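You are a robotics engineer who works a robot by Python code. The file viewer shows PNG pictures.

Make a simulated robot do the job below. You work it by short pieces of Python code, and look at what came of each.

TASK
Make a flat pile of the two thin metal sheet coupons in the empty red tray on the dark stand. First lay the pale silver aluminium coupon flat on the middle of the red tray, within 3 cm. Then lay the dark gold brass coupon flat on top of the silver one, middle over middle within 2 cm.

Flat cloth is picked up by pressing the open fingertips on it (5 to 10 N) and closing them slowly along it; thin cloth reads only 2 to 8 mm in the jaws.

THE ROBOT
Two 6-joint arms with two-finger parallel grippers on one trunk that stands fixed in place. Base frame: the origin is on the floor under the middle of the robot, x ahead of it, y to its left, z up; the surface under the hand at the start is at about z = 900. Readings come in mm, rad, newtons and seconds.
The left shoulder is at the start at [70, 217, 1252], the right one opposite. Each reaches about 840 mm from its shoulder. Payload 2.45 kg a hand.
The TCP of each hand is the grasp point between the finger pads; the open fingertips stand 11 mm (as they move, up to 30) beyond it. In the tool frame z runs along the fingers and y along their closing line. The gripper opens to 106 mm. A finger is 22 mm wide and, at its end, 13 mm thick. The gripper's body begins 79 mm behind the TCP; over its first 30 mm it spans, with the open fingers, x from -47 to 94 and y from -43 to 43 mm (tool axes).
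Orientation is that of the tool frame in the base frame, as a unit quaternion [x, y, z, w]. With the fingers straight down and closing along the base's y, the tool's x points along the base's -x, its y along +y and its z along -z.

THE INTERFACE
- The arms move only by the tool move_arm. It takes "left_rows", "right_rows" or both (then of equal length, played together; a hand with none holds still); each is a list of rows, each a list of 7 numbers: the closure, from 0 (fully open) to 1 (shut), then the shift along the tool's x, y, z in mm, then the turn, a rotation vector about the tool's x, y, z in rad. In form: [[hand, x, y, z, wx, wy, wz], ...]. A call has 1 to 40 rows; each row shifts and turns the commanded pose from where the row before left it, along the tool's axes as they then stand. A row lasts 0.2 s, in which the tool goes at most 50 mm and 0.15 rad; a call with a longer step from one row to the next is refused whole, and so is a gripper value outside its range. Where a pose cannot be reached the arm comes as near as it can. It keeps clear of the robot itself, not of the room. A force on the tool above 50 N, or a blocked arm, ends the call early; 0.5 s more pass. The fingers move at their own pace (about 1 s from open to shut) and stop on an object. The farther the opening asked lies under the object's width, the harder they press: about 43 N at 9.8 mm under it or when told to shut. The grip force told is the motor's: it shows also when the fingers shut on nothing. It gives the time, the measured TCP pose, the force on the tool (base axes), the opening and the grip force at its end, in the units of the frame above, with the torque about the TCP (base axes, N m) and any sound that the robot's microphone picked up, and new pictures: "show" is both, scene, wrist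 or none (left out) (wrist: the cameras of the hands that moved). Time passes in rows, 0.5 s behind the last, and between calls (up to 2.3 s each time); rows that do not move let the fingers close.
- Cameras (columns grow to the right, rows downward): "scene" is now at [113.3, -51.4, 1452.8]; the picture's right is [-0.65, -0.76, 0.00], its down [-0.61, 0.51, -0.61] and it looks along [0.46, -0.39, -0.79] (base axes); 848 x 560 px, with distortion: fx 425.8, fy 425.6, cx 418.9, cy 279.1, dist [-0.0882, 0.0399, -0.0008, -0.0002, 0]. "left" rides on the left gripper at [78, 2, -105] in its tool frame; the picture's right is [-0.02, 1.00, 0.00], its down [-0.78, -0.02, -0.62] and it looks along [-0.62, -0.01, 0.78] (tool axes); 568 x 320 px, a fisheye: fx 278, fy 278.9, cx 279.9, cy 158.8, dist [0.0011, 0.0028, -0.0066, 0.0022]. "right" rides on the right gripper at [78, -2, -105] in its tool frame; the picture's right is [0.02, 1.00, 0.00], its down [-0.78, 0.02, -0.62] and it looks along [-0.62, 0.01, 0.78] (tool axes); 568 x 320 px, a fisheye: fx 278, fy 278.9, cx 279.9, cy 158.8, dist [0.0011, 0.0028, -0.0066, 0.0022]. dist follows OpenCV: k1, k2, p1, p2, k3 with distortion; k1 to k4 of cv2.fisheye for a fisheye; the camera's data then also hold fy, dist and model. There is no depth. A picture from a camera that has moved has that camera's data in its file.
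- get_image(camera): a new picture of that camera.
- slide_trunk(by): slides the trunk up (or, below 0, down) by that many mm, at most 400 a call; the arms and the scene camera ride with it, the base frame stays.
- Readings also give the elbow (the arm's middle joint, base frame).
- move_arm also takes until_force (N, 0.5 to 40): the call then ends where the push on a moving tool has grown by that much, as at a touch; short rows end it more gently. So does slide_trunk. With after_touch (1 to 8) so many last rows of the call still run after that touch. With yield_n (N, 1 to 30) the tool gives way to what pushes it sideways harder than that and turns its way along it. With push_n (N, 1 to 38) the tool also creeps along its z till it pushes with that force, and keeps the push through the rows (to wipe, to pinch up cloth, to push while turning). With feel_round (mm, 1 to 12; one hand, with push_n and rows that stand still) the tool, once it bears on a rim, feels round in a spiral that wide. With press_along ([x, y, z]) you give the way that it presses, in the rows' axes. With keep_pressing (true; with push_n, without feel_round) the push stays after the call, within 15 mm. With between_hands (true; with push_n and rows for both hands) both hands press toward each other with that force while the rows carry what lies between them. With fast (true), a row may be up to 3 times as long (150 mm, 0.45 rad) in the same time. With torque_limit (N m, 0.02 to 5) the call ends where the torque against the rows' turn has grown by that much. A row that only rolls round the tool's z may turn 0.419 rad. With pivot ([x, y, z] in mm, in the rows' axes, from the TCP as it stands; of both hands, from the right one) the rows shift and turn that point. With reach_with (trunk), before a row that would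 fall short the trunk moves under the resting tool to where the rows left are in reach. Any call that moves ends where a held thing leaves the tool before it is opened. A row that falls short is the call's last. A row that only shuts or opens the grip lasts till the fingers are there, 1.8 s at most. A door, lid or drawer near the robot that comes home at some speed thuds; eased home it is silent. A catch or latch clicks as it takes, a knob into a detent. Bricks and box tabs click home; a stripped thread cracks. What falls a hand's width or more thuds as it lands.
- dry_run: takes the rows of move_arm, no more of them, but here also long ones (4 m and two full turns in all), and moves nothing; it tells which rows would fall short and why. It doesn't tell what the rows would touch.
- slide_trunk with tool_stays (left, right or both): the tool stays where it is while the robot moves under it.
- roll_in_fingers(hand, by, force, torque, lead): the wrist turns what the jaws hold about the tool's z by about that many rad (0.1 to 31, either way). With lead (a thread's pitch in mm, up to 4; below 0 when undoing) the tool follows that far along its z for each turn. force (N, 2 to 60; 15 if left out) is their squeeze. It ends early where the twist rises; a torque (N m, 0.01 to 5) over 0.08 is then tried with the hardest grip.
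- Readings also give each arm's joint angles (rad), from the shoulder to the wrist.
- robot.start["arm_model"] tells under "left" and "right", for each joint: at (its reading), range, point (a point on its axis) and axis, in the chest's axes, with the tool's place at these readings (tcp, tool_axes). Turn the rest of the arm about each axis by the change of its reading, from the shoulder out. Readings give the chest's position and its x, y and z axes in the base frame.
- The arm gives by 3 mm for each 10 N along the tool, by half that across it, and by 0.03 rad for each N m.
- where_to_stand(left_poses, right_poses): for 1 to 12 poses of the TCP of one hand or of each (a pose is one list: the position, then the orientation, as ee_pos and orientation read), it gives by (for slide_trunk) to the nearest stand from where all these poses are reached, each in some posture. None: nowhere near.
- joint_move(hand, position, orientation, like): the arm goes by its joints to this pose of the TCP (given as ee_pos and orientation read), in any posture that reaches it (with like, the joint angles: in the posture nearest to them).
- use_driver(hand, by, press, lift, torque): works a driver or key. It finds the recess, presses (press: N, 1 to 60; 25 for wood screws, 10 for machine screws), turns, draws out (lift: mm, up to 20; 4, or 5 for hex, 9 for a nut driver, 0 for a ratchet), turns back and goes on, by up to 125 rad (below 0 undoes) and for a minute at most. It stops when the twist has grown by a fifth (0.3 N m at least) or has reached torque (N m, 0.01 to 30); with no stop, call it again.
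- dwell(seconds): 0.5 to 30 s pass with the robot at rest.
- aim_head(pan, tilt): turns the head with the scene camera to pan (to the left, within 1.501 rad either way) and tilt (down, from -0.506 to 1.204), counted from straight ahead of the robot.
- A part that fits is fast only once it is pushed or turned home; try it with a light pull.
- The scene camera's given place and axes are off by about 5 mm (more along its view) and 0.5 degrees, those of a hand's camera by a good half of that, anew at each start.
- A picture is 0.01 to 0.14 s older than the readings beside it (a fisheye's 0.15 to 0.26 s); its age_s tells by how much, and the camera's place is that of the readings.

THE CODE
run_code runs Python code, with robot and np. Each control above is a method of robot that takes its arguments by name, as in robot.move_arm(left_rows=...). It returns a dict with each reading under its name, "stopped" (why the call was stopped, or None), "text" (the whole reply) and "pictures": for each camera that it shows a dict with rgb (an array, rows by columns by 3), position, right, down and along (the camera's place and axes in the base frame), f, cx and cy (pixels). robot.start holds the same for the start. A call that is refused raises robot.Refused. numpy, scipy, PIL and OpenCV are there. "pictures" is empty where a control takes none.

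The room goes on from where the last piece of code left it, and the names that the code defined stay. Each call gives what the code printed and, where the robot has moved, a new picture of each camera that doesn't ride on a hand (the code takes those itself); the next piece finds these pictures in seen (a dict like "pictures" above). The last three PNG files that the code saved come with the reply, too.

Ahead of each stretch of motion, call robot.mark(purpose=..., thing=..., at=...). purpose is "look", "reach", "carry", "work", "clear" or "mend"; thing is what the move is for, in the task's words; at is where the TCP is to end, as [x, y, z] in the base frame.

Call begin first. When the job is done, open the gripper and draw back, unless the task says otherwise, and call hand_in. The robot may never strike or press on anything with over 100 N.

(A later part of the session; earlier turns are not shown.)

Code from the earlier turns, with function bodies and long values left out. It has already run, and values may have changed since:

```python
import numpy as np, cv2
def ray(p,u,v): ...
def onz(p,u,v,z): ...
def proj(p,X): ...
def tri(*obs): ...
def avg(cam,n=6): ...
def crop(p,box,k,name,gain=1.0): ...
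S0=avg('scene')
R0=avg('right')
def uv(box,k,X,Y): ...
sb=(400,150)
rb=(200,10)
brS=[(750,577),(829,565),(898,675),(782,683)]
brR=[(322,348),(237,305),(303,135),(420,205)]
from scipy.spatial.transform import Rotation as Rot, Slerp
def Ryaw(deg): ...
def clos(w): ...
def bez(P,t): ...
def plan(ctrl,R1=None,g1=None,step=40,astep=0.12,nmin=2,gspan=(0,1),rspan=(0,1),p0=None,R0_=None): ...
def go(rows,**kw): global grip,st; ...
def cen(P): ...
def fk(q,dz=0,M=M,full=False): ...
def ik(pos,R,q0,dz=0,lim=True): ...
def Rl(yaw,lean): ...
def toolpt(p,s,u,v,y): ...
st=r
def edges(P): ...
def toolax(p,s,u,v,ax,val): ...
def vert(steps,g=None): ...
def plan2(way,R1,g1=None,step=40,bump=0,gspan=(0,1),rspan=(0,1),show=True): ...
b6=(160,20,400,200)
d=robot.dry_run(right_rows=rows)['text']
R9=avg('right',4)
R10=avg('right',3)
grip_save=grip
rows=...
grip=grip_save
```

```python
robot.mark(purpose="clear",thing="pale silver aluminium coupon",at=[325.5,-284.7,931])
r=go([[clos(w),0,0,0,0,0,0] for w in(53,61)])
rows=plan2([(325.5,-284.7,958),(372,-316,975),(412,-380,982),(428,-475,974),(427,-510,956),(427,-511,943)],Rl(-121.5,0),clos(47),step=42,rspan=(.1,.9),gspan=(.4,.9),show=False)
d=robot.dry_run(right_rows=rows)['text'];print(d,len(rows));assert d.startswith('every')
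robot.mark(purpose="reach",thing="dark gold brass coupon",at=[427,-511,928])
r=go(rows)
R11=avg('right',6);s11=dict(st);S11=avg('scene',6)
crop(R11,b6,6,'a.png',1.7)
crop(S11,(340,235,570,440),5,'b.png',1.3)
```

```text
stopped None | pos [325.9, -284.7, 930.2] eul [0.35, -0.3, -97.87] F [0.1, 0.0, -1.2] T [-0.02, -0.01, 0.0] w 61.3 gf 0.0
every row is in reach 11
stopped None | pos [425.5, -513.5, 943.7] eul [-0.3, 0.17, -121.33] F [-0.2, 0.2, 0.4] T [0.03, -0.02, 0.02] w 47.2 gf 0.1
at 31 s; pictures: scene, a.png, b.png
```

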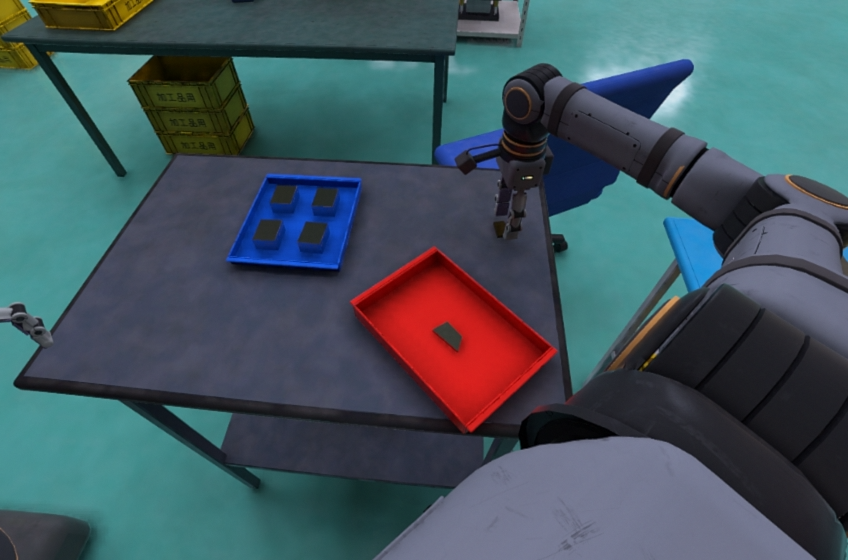

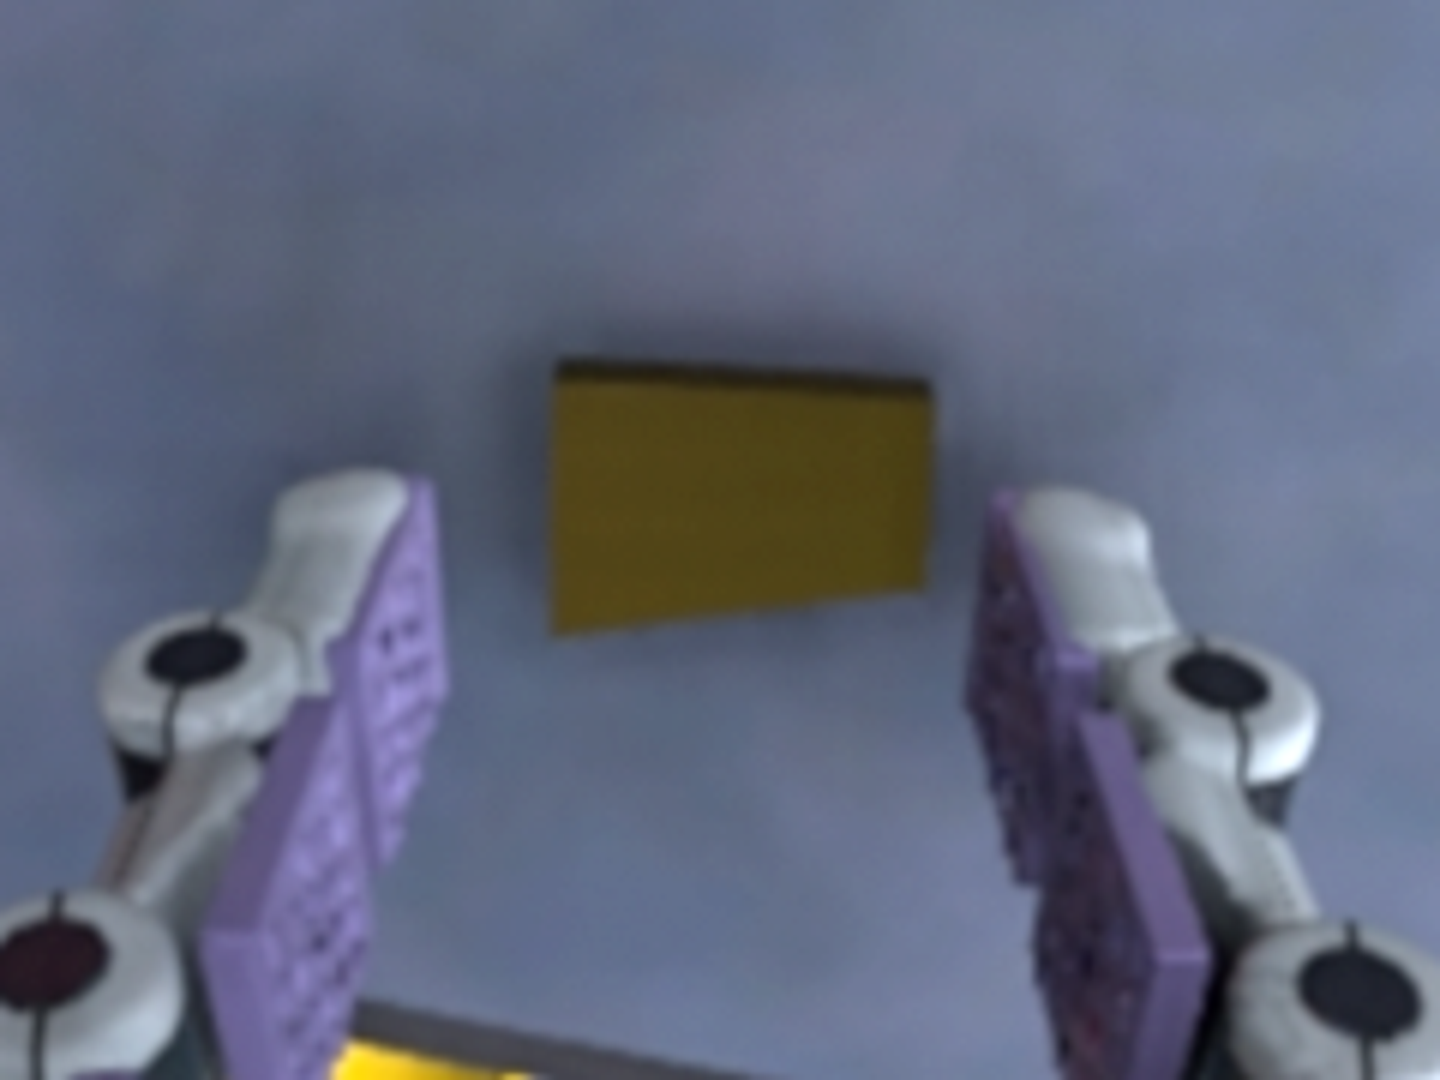

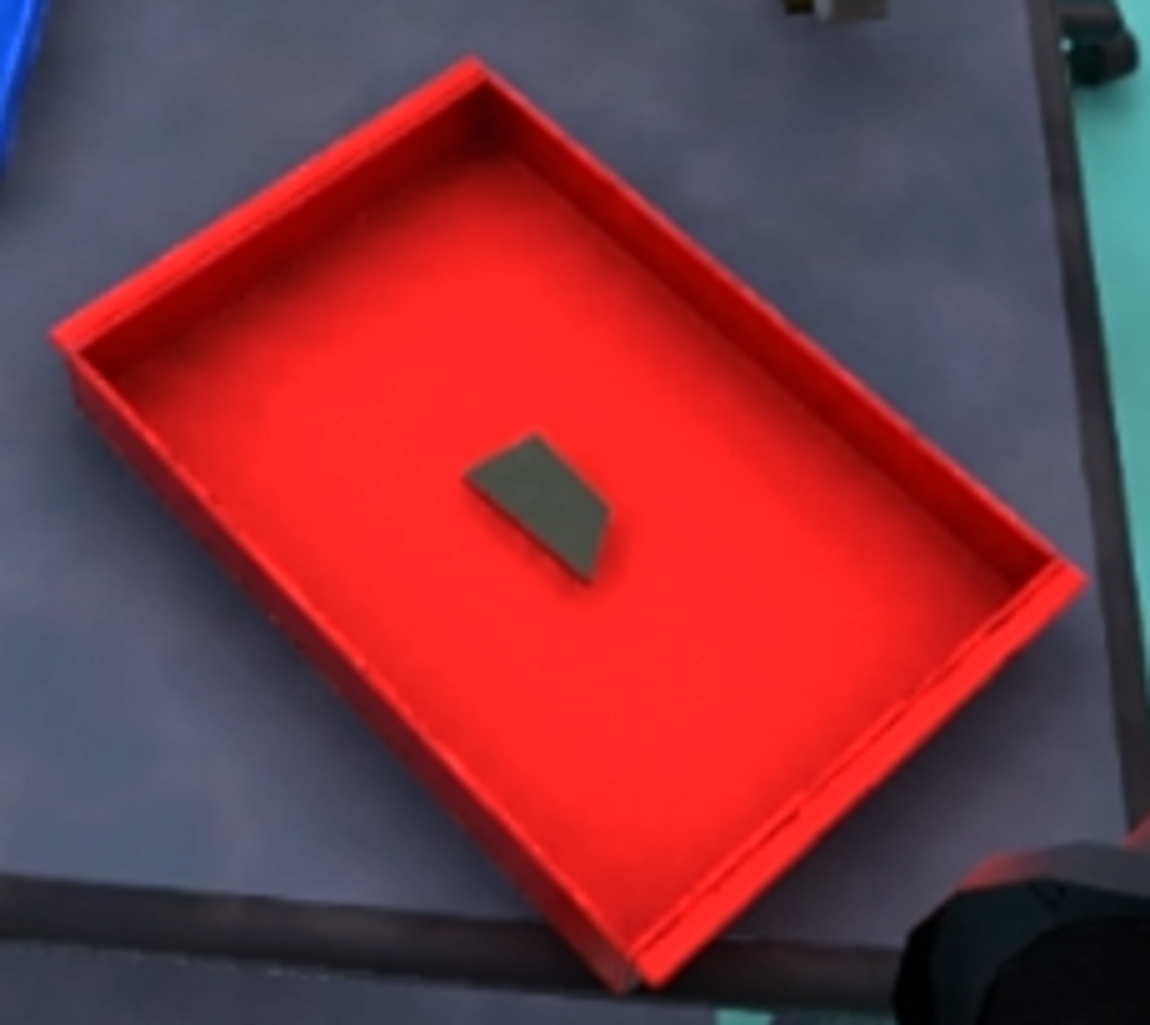

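```python
tb2=(340,235)
Ps=np.array([onz(S11,*uv(tb2,5,*a),909) for a in((465,474),(537,433),(611,511),(590,580))]);print(Ps,cen(Ps));edges(Ps)
Pt=np.array([onz(S11,*uv(tb2,5,*a),930) for a in((473,56),(50,335),(657,988),(1090,578))]);print(Pt,Pt.mean(0))
P10=np.array([onz(R10,*uv(b6,6,*a),908.5) for a in((1008,513),(967,768),(610,793),(425,614))]);print(P10,cen(P10));edges(P10)
br11=[(938,399),(927,589),(551,638),(554,380)]
P=np.array([onz(R11,*uv(b6,6,*c),905) for c in br11]);print(P,cen(P));edges(P)
Rm=Rot.from_quat(s11['right_orientation']).inv()
print(Rm.apply(P-s11['right_ee_pos']),Rm.apply(np.r_[cen(P),905]-s11['right_ee_pos']))
```

```text
[[ 347.3 -276.7  909. ]
 [ 344.  -302.6  909. ]
 [ 310.2 -301.   909. ]
 [ 297.7 -280.7  909. ]] [ 325.4 -289.4]
26.1 82.9
33.9 177.3
23.8 121.8
49.8 4.7
[[ 456.4 -375.3  930. ]
 [ 454.1 -205.   930. ]
 [ 197.6 -207.3  930. ]
 [ 200.5 -378.   930. ]] [ 327.1 -291.4  930. ]
[[ 350.6 -276.6  908.5]
 [ 346.  -303.5  908.5]
 [ 311.7 -302.4  908.5]
 [ 298.2 -280.4  908.5]] [ 327.1 -289.8]
27.4 80.2
34.4 178.1
25.7 121.4
52.5 4.2
[[ 451.9 -509.5  905. ]
 [ 441.8 -527.5  905. ]
 [ 406.2 -513.7  905. ]
 [ 421.8 -490.1  905. ]] [ 429.5 -509.9]
20.6 60.7
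38.2 158.9
28.3 56.5
35.8 147.2
[[ 17.   20.7  38.6]
 [ -3.6  21.5  38.6]
 [-10.4 -16.2  38.8]
 [ 17.9 -15.1  38.8]] [ 5.1  1.8 38.7]
at 31 s; pictures: none, as the robot has not moved
```

```python
g=grip
robot.mark(purpose="reach",thing="dark gold brass coupon",at=[431,-511,928])
rows=[[g,2.2,1.5,2.5,0,0,0],[g,2.2,1.5,3,0,0,0],[g,.8,.7,3,0,0,0],[g,0,0,2.5,0,0,0],[g,0,0,1.5,0,0,0]]+[[g,0,0,1,0,0,0]]*10
r=go(rows,until_force=2.5)
R12=avg('right',4);s12=dict(st)
crop(R12,b6,6,'a.png',1.7)
```

```text
stopped stopped in row 11 (right hand): the force on the tool changed by as much as was asked; the commanded pose now lies on the row's line, as far along as the tool got | pos [431.0, -509.3, 929.4] eul [-0.2, 0.11, -121.33] F [0.6, 0.5, 1.5] T [-0.08, -0.02, -0.01] w 47.2 gf 0.4
at 34 s; pictures: scene, a.png
```

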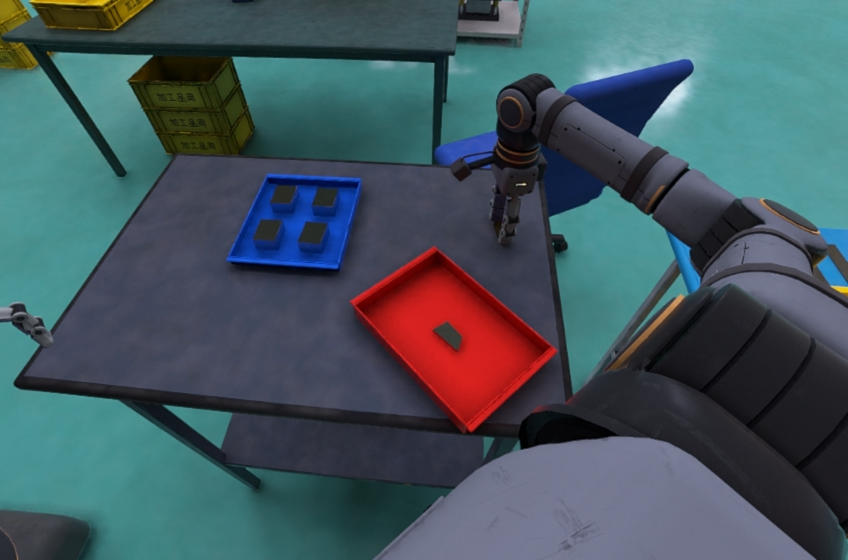

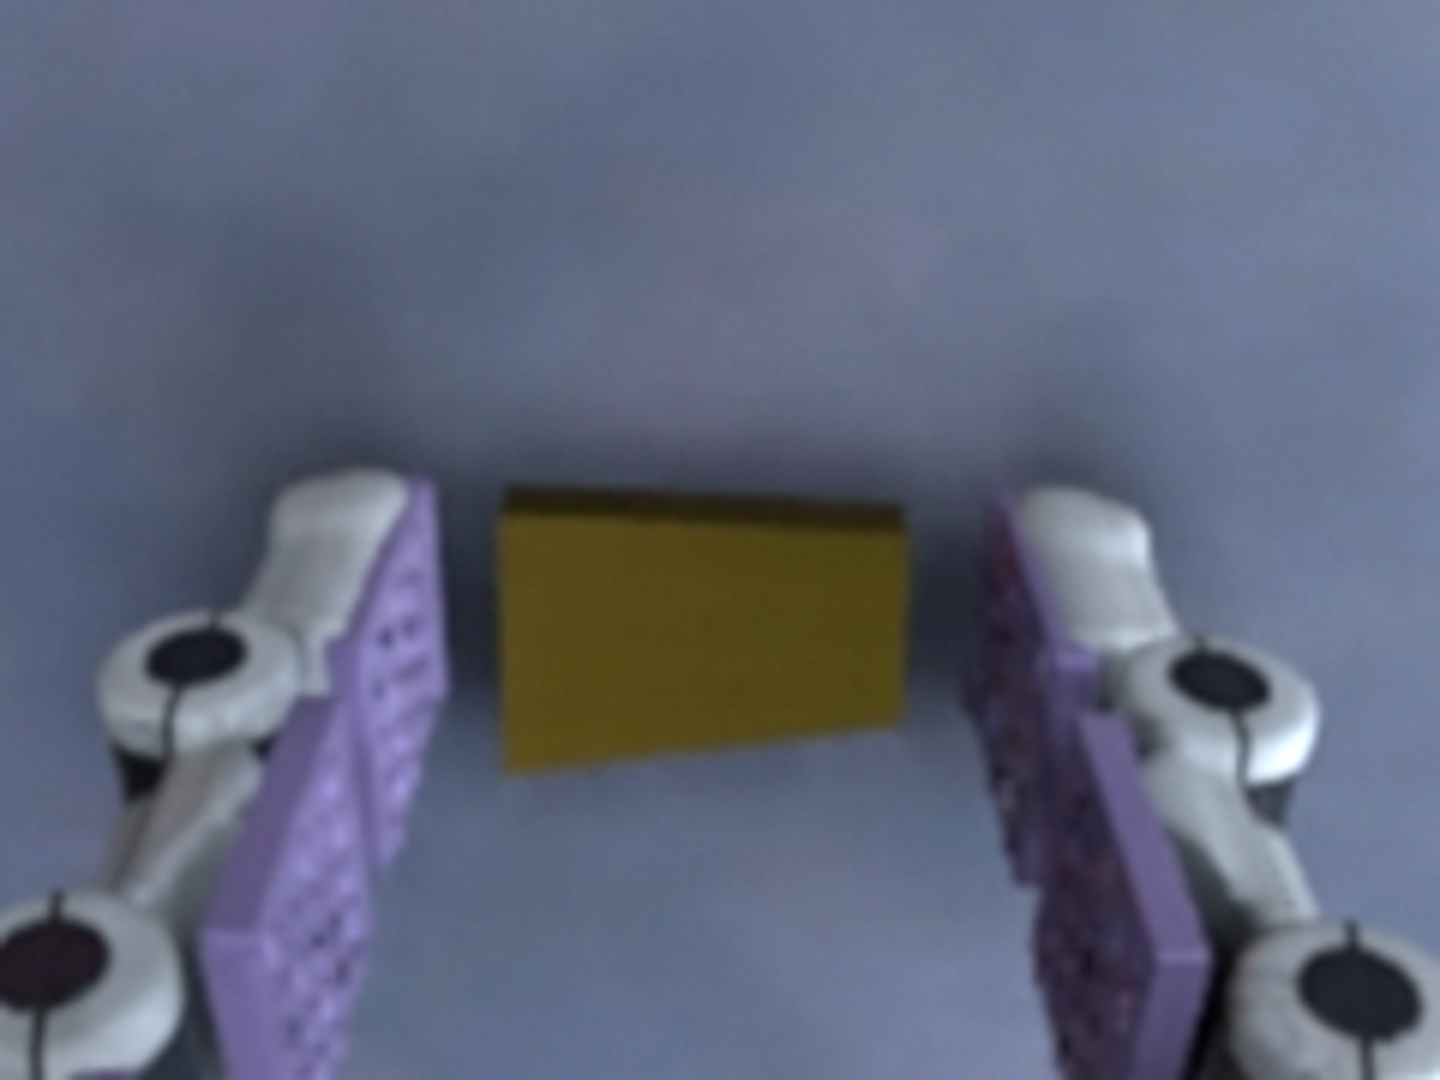

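```python
rows=[[clos(w),dx,0,dz,0,0,0] for w,dx,dz in((44,-1.8,-.4),(41,-1.7,-.2),(37,0,0),(33,0,0),(28,0,0),(28,0,0))]
r=go(rows)
R13=avg('right',4);s13=dict(st)
crop(R13,b6,6,'a.png',1.7)
```

```text
stopped None | pos [430.6, -512.7, 930.3] eul [-0.26, 0.01, -121.18] F [-0.1, 0.7, 1.4] T [0.0, -0.04, 0.0] w 35.5 gf 27.3
at 36 s; pictures: scene, a.png
```

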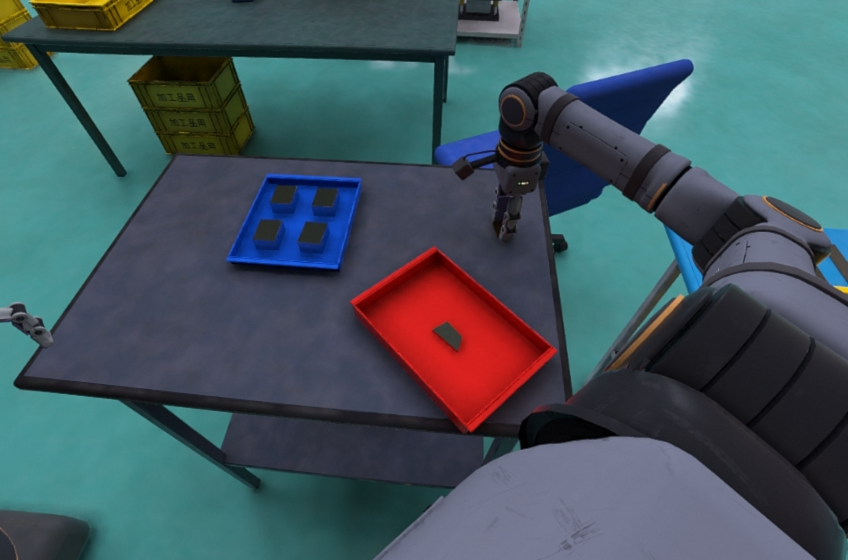

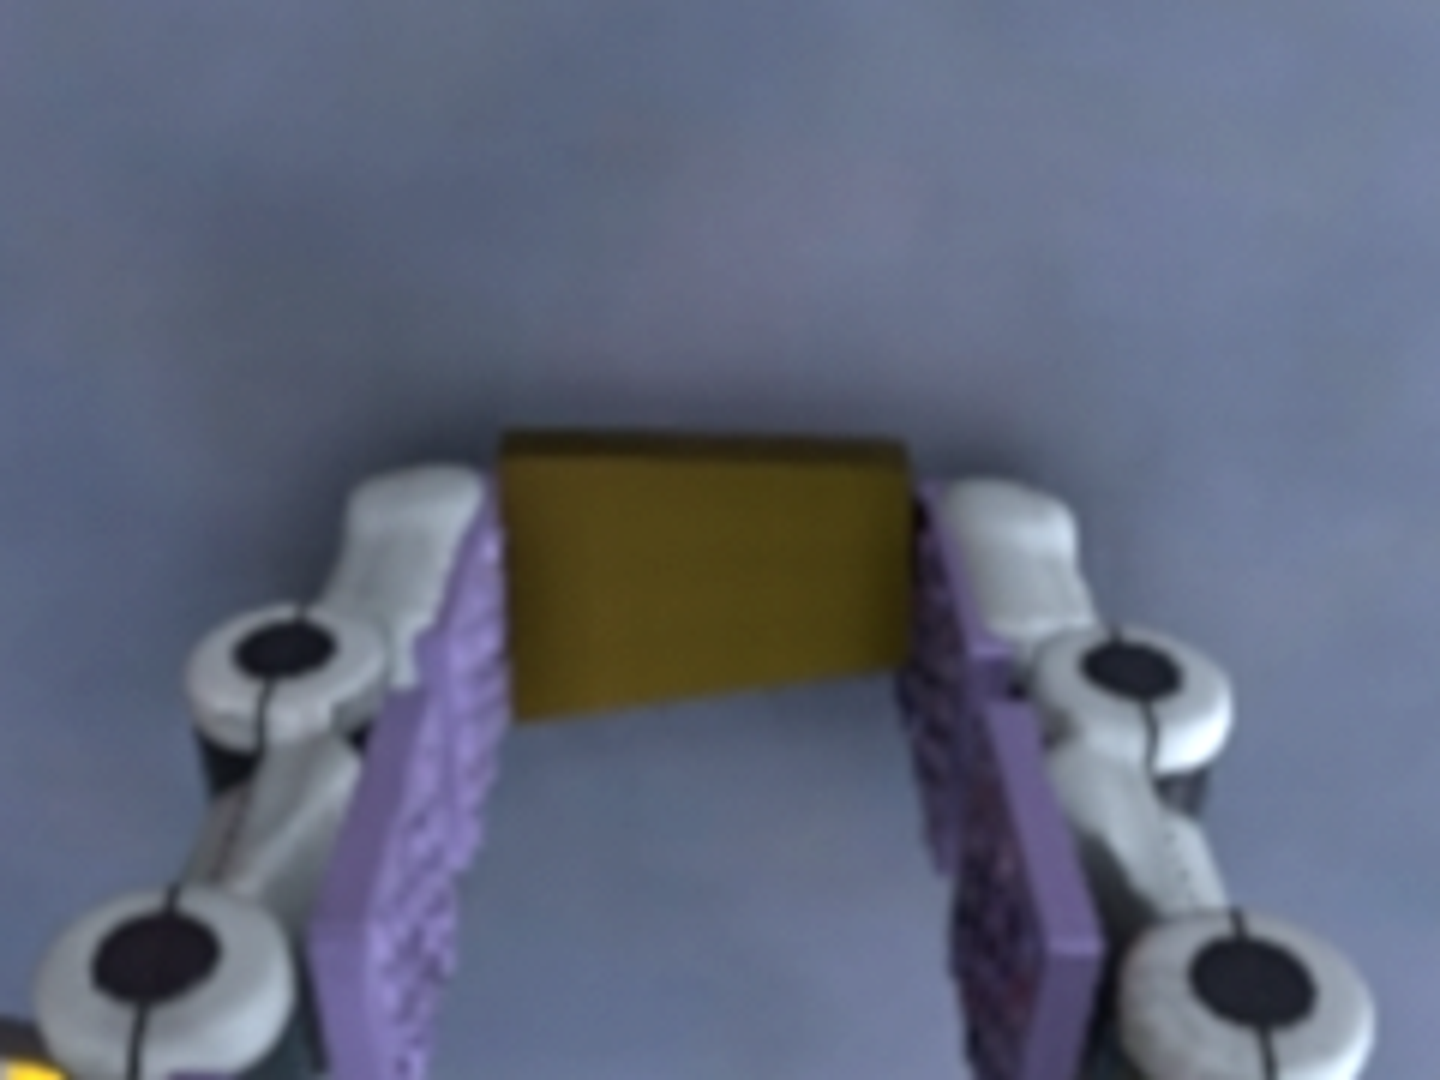

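```python
Pb=np.array([toolax(R13,s13,*uv(b6,6,*c),2,24.5) for c in((912,468),(908,666),(517,723),(497,455))]);cb=np.r_[cen(Pb),24.5];print(Pb,cb)
Rp=Rl(-94.5,0);tgt=np.array([327.1,-289.8,0])-Rp.apply(cb);tgt[2]=938;print(tgt)
robot.mark(purpose="carry",thing="dark gold brass coupon",at=tgt.round(1).tolist())
r=go(vert([4,6,4]))
R14=avg('right',4);s14=dict(st)
crop(R14,b6,6,'a.png',1.7)
rows=plan2([(430,-511,962),(432,-470,980),(420,-385,988),(385,-325,982),(tgt[0]+3,tgt[1]-2,962),(tgt[0],tgt[1],946)],Rp,step=36,rspan=(.05,.92))
print(robot.dry_run(right_rows=rows)['text'])
```

```text
[[ 13.9  16.8  24.5]
 [ -6.6  18.1  24.5]
 [-13.8 -18.8  24.5]
 [ 14.5 -19.3  24.5]] [ 1.8 -1.8 24.5]
[ 328.7 -291.8  938. ]
stopped None | pos [430.5, -512.4, 930.0] eul [0.04, -0.16, -121.18] F [1.6, -5.4, 30.2] T [0.0, 0.14, 0.01] w 35.5 gf 27.5
[ 430.5 -512.4  930. ] [0.05, 1.18, 0.0, 1.6, 1.18, -1.63, 2.14] 0.0
[ 430.4 -511.7  937.1] [0.05, 1.2, 0.0, 1.6, 1.2, -1.64, 2.15] 0.0
[ 430.3 -507.7  950.6] [0.06, 1.23, 0.0, 1.63, 1.23, -1.65, 2.16] 0.0
[ 430.4 -494.2  966. ] [0.07, 1.26, 0.0, 1.68, 1.26, -1.67, 2.17] 0.0
[ 429.7 -470.1  975.8] [0.08, 1.24, 0.0, 1.76, 1.26, -1.71, 2.2] 0.0
[ 427.1 -440.5  981.7] [0.1, 1.2, 0.0, 1.84, 1.24, -1.77, 2.22] 0.0
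[ 421.4 -408.2  984.9] [0.12, 1.14, 0.0, 1.93, 1.2, -1.83, 2.24] 0.0
[ 411.3 -376.   985.6] [0.12, 1.08, 0.0, 2.03, 1.17, -1.89, 2.27] 0.0
[ 395.5 -347.4  983. ] [0.08, 1.05, 0.0, 2.13, 1.16, -1.91, 2.29] 0.0
[ 375.5 -325.3  977.4] [0.01, 1.07, 0.0, 2.23, 1.17, -1.88, 2.33] 0.0
[ 355.9 -309.7  970.1] [-0.07, 1.15, 0.0, 2.31, 1.2, -1.79, 2.37] 0.0
[ 340.3 -299.1  961.5] [-0.15, 1.23, 0.0, 2.37, 1.22, -1.7, 2.4] 0.0
[ 331.3 -293.4  952.4] [-0.21, 1.25, 0.0, 2.4, 1.2, -1.65, 2.43] 0.0
[ 328.7 -291.8  946. ] [-0.22, 1.22, 0.0, 2.4, 1.17, -1.67, 2.42] 0.0
every row is in reach
at 37 s; pictures: scene, a.png
```

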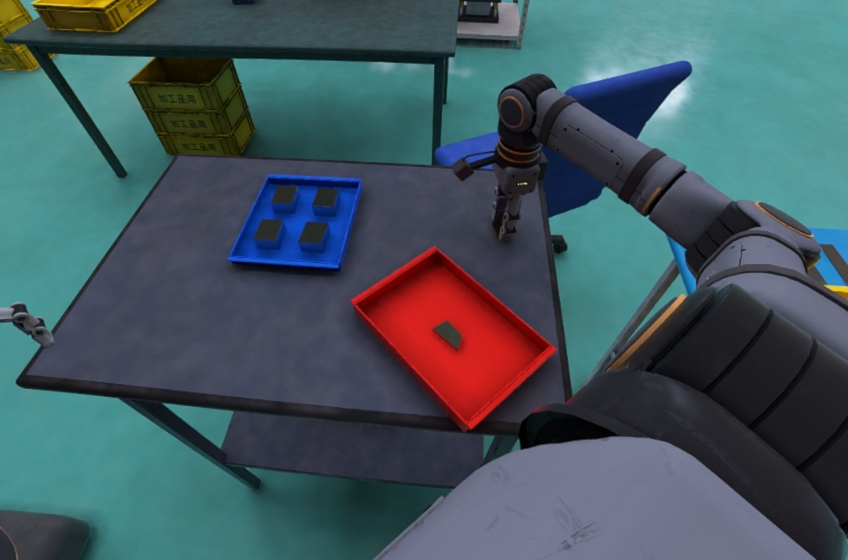

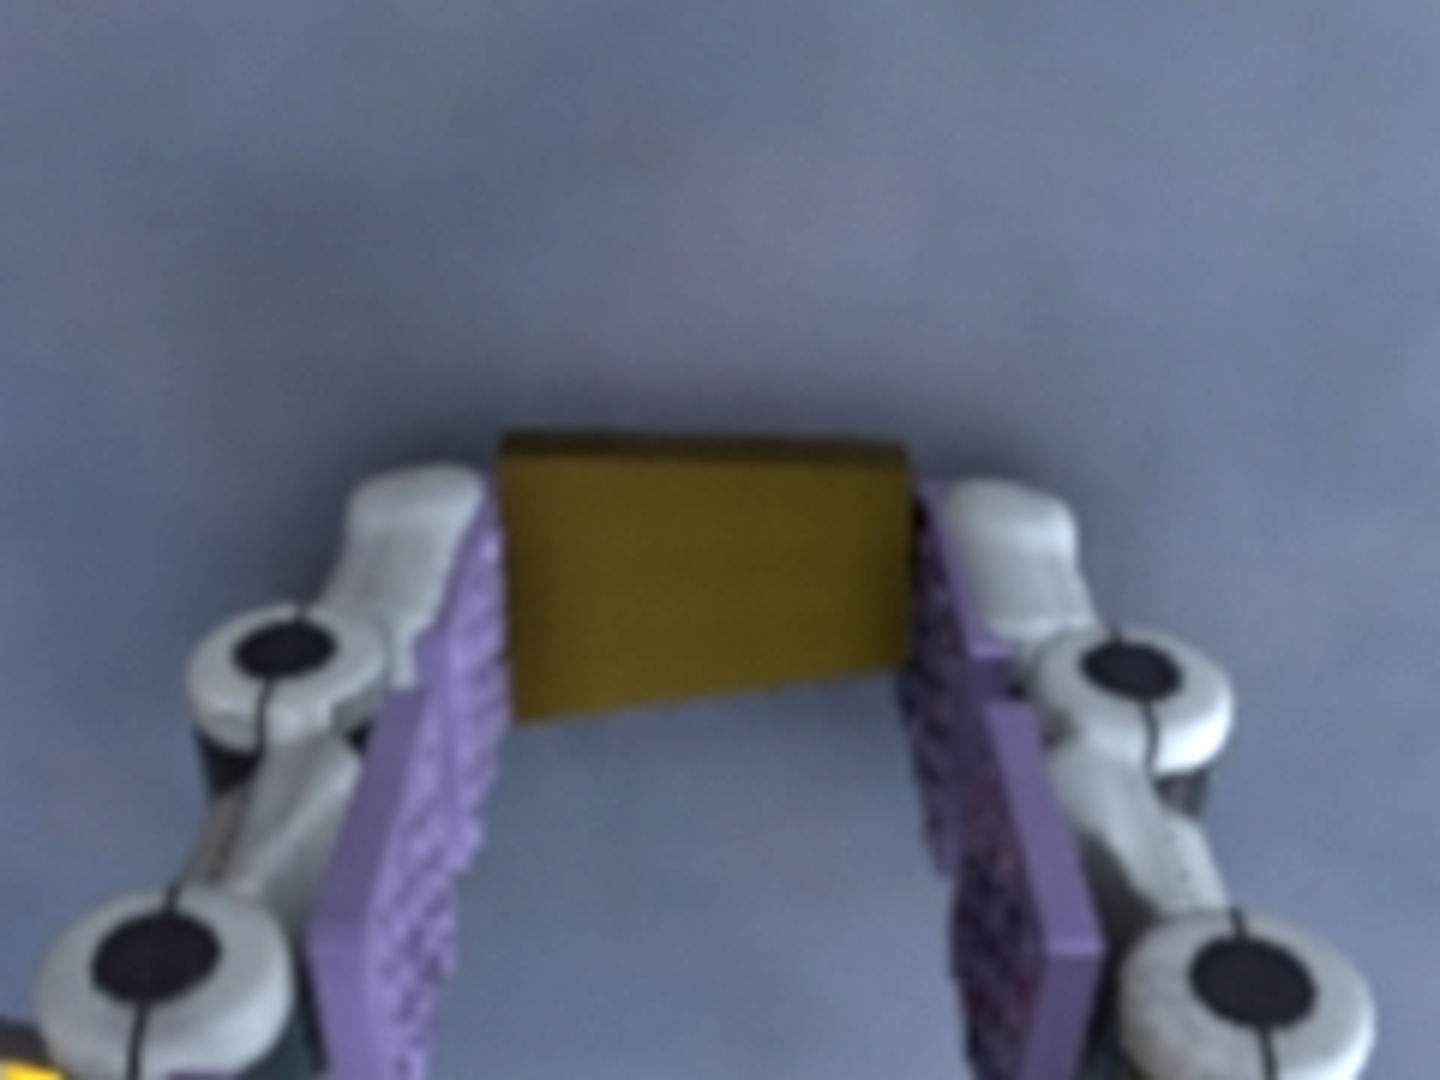

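```python
robot.mark(purpose="mend",thing="dark gold brass coupon",at=[430.5,-512.5,944])
r=go(vert([-7,-9,-8,-4]))
R14=avg('right',4);s14=dict(st)
crop(R14,b6,6,'a.png',1.7)
rows=plan2([(430,-511,962),(432,-470,980),(420,-385,988),(385,-325,982),(tgt[0]+3,tgt[1]-2,962),(tgt[0],tgt[1],946)],Rp,step=36,rspan=(.05,.92),show=False)
print(robot.dry_run(right_rows=rows)['text'])
```

```text
stopped None | pos [431.0, -513.0, 944.4] eul [-0.31, -0.09, -121.18] F [0.8, 0.1, -0.5] T [0.02, -0.02, -0.01] w 35.5 gf 27.2
every row is in reach
at 39 s; pictures: scene, a.png
```

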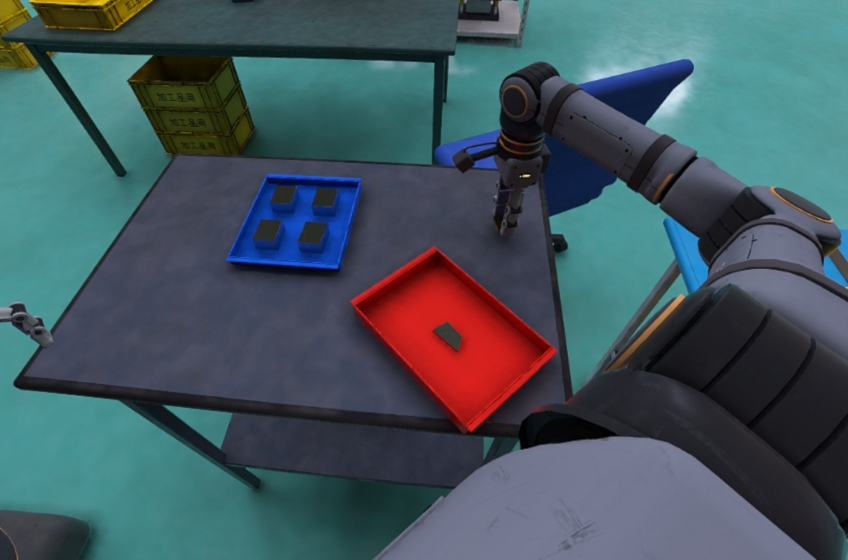

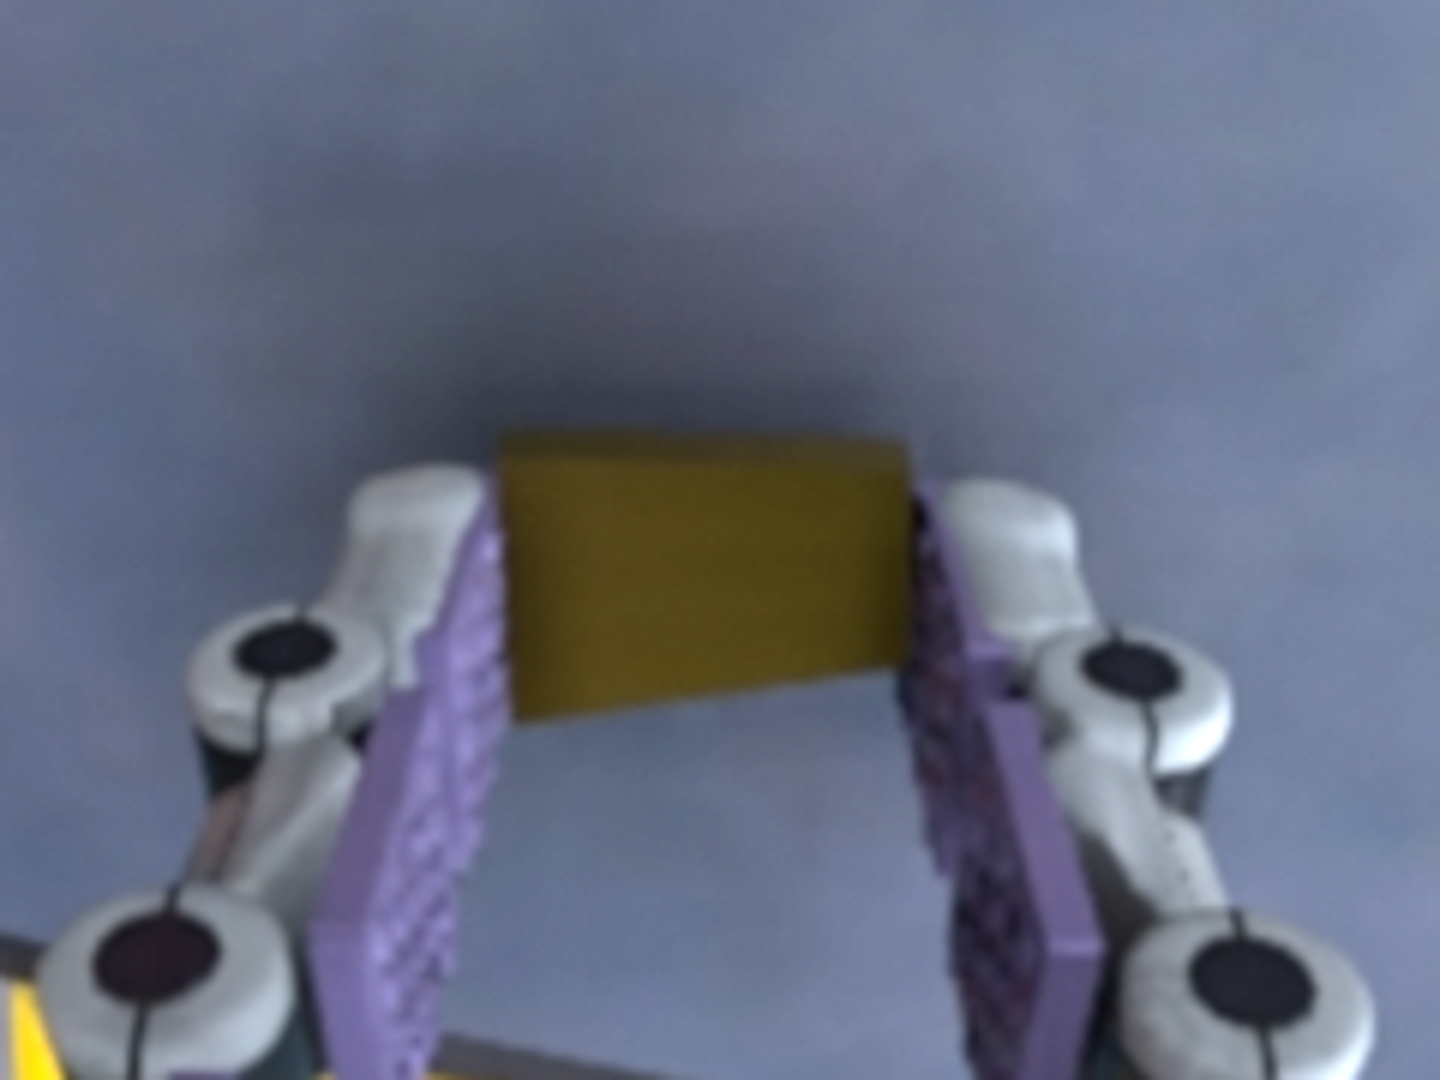

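```python
robot.mark(purpose="carry",thing="dark gold brass coupon",at=tgt.round(1).tolist())
rows=plan2([(430,-511,962),(432,-470,980),(420,-385,988),(385,-325,982),(tgt[0]+3,tgt[1]-2,962),(tgt[0],tgt[1],947)],Rp,step=30,rspan=(.05,.92),show=False)
d=robot.dry_run(right_rows=rows)['text'];print(d,len(rows));assert d.startswith('every')
r=go(rows)
R15=avg('right',4);s15=dict(st);S15=avg('scene',4)
crop(R15,b6,6,'a.png',1.6)
crop(S15,(400,290,500,380),10,'b.png',1.4)
print([( (p[0]-b6[0]+.5)*6,(p[1]-b6[1]+.5)*6) for p in proj(R15,P10).round(1)])
print(Rot.from_quat(st['right_orientation']).apply(cb)+st['right_ee_pos'])
```

```text
every row is in reach 14
stopped None | pos [329.0, -290.4, 945.4] eul [0.15, 0.33, -94.78] F [0.0, -0.1, -1.1] T [-0.05, 0.0, 0.04] w 35.5 gf 26.7
[(np.float64(952.8000000000001), np.float64(390.59999999999997)), (np.float64(905.3999999999999), np.float64(638.4000000000001)), (np.float64(567.0), np.float64(648.0)), (np.float64(403.19999999999993), np.float64(463.20000000000005))]
[ 327.5 -288.3  920.9]
at 43 s; pictures: scene, a.png, b.png
```

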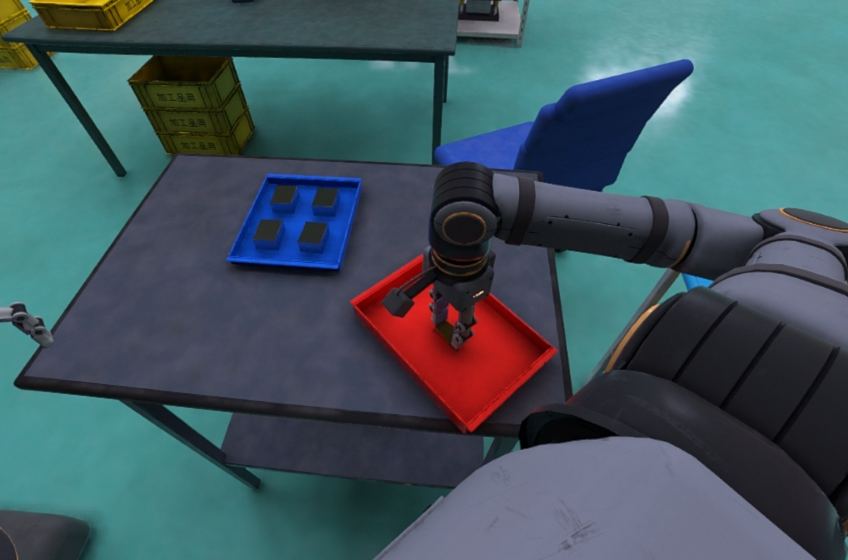

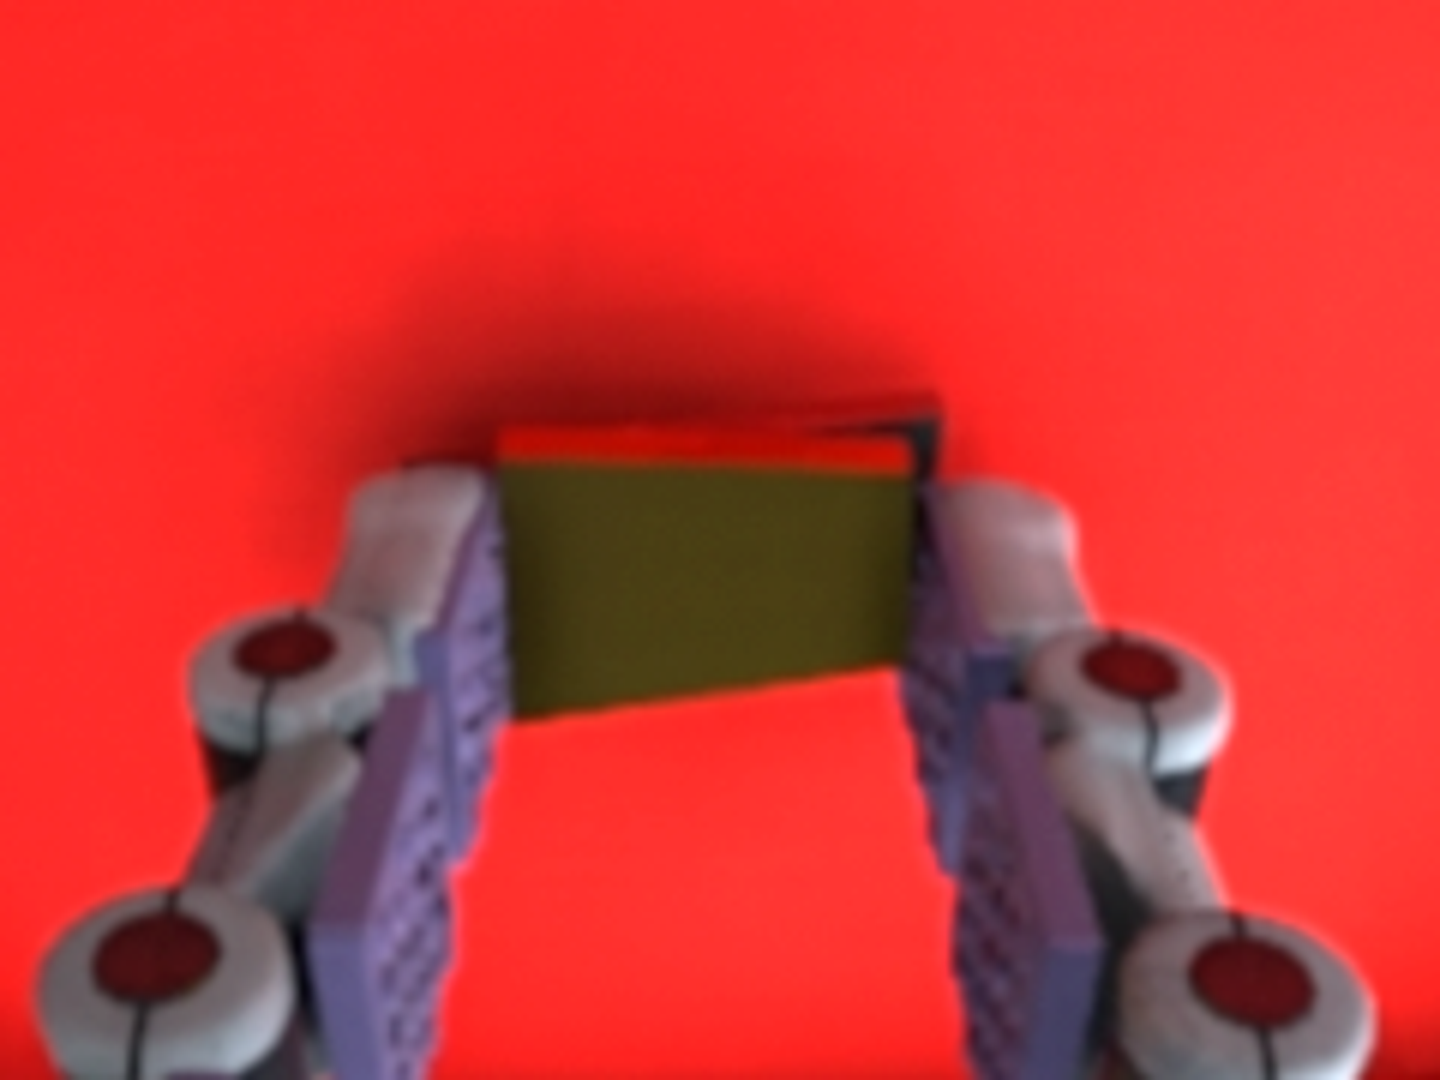

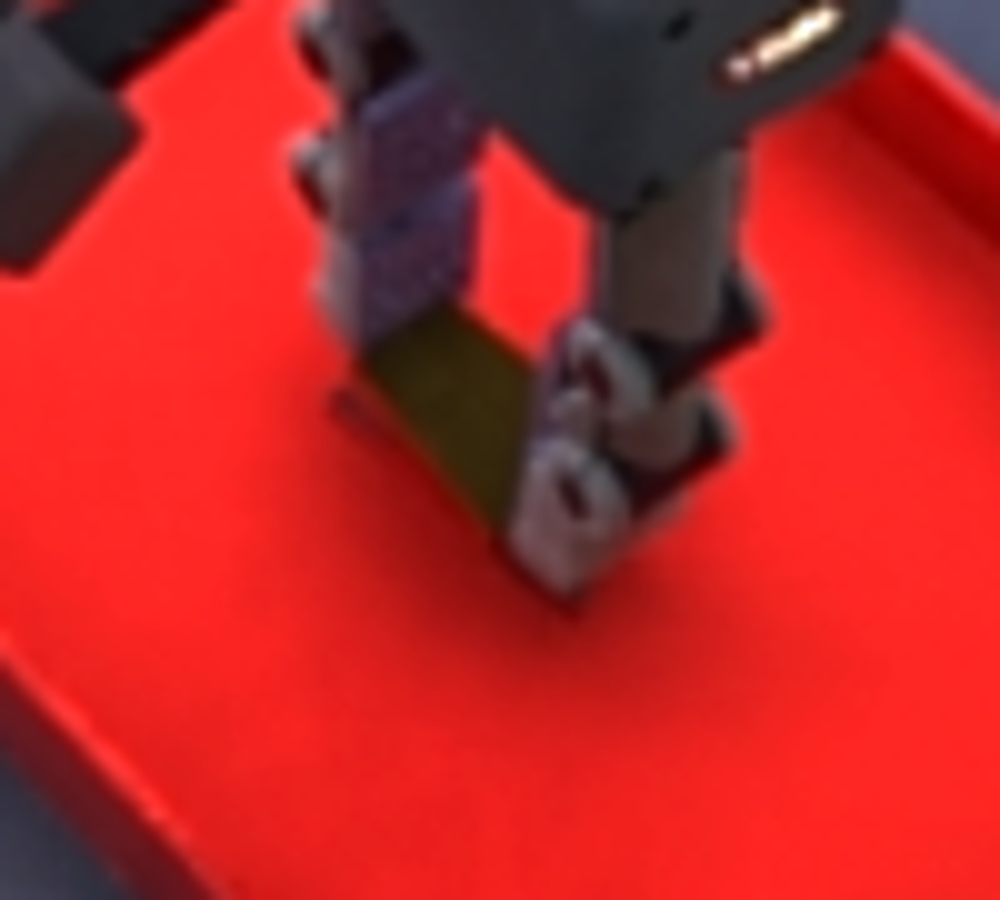

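```python
g=grip
rows=[[g,-1.6,-.4,1.8,0,0,0],[g,-1.3,-.4,1.8,0,0,0],[g,-.4,0,1.4,0,0,0]]+[[g,0,0,1,0,0,0]]*9
r=go(rows,until_force=2.5)
R16=avg('right',4);s16=dict(st);S16=avg('scene',4)
crop(R16,b6,6,'a.png',1.6)
crop(S16,(400,290,500,380),10,'b.png',1.4)
gs=grip;grip=clos(48)
rows=plan2([(329,-293,962),(360,-298,985),(385,-303,1000)],Rp,0.0,step=25,gspan=(.25,1))
grip=gs
print(robot.dry_run(right_rows=rows)['text'])
```

```text
stopped stopped in row 8 (right hand): the force on the tool changed by as much as was asked; the commanded pose now lies on the row's line, as far along as the tool got | pos [328.8, -293.4, 938.0] eul [0.15, 0.33, -94.78] F [0.3, -0.3, 1.4] T [0.02, 0.03, 0.01] w 35.5 gf 26.8
[ 328.8 -293.4  938. ] [-0.26, 1.24, 0.0, 2.39, 1.16, -1.62, 2.42] 0.0
[ 329.7 -293.4  945.1] [-0.24, 1.28, 0.0, 2.39, 1.2, -1.6, 2.43] 0.0
[ 336.4 -294.4  959.3] [-0.17, 1.23, 0.0, 2.38, 1.21, -1.69, 2.42] 0.0
[ 350.  -296.6  974.7] [-0.05, 1.06, 0.0, 2.35, 1.16, -1.88, 2.35] 0.0
[ 366.  -299.4  987.6] [0.05, 0.95, 0.0, 2.3, 1.12, -2.01, 2.3] 1.8
[ 379.  -301.8  996.3] [0.09, 0.96, 0.0, 2.27, 1.14, -2.01, 2.28] 7.8
[ 385. -303. 1000.] [0.11, 0.96, 0.0, 2.26, 1.15, -2.01, 2.27] 10.7
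right hand would fall short: row 5 (row 5: joint 5 at its end (1 is at the shoulder); short by 17.0 mm and 0.0 rad; another posture of the arm reaches the last pose; with reach_with the robot looks for a place from which the rows are in reach)
at 45 s; pictures: scene, a.png, b.png
```

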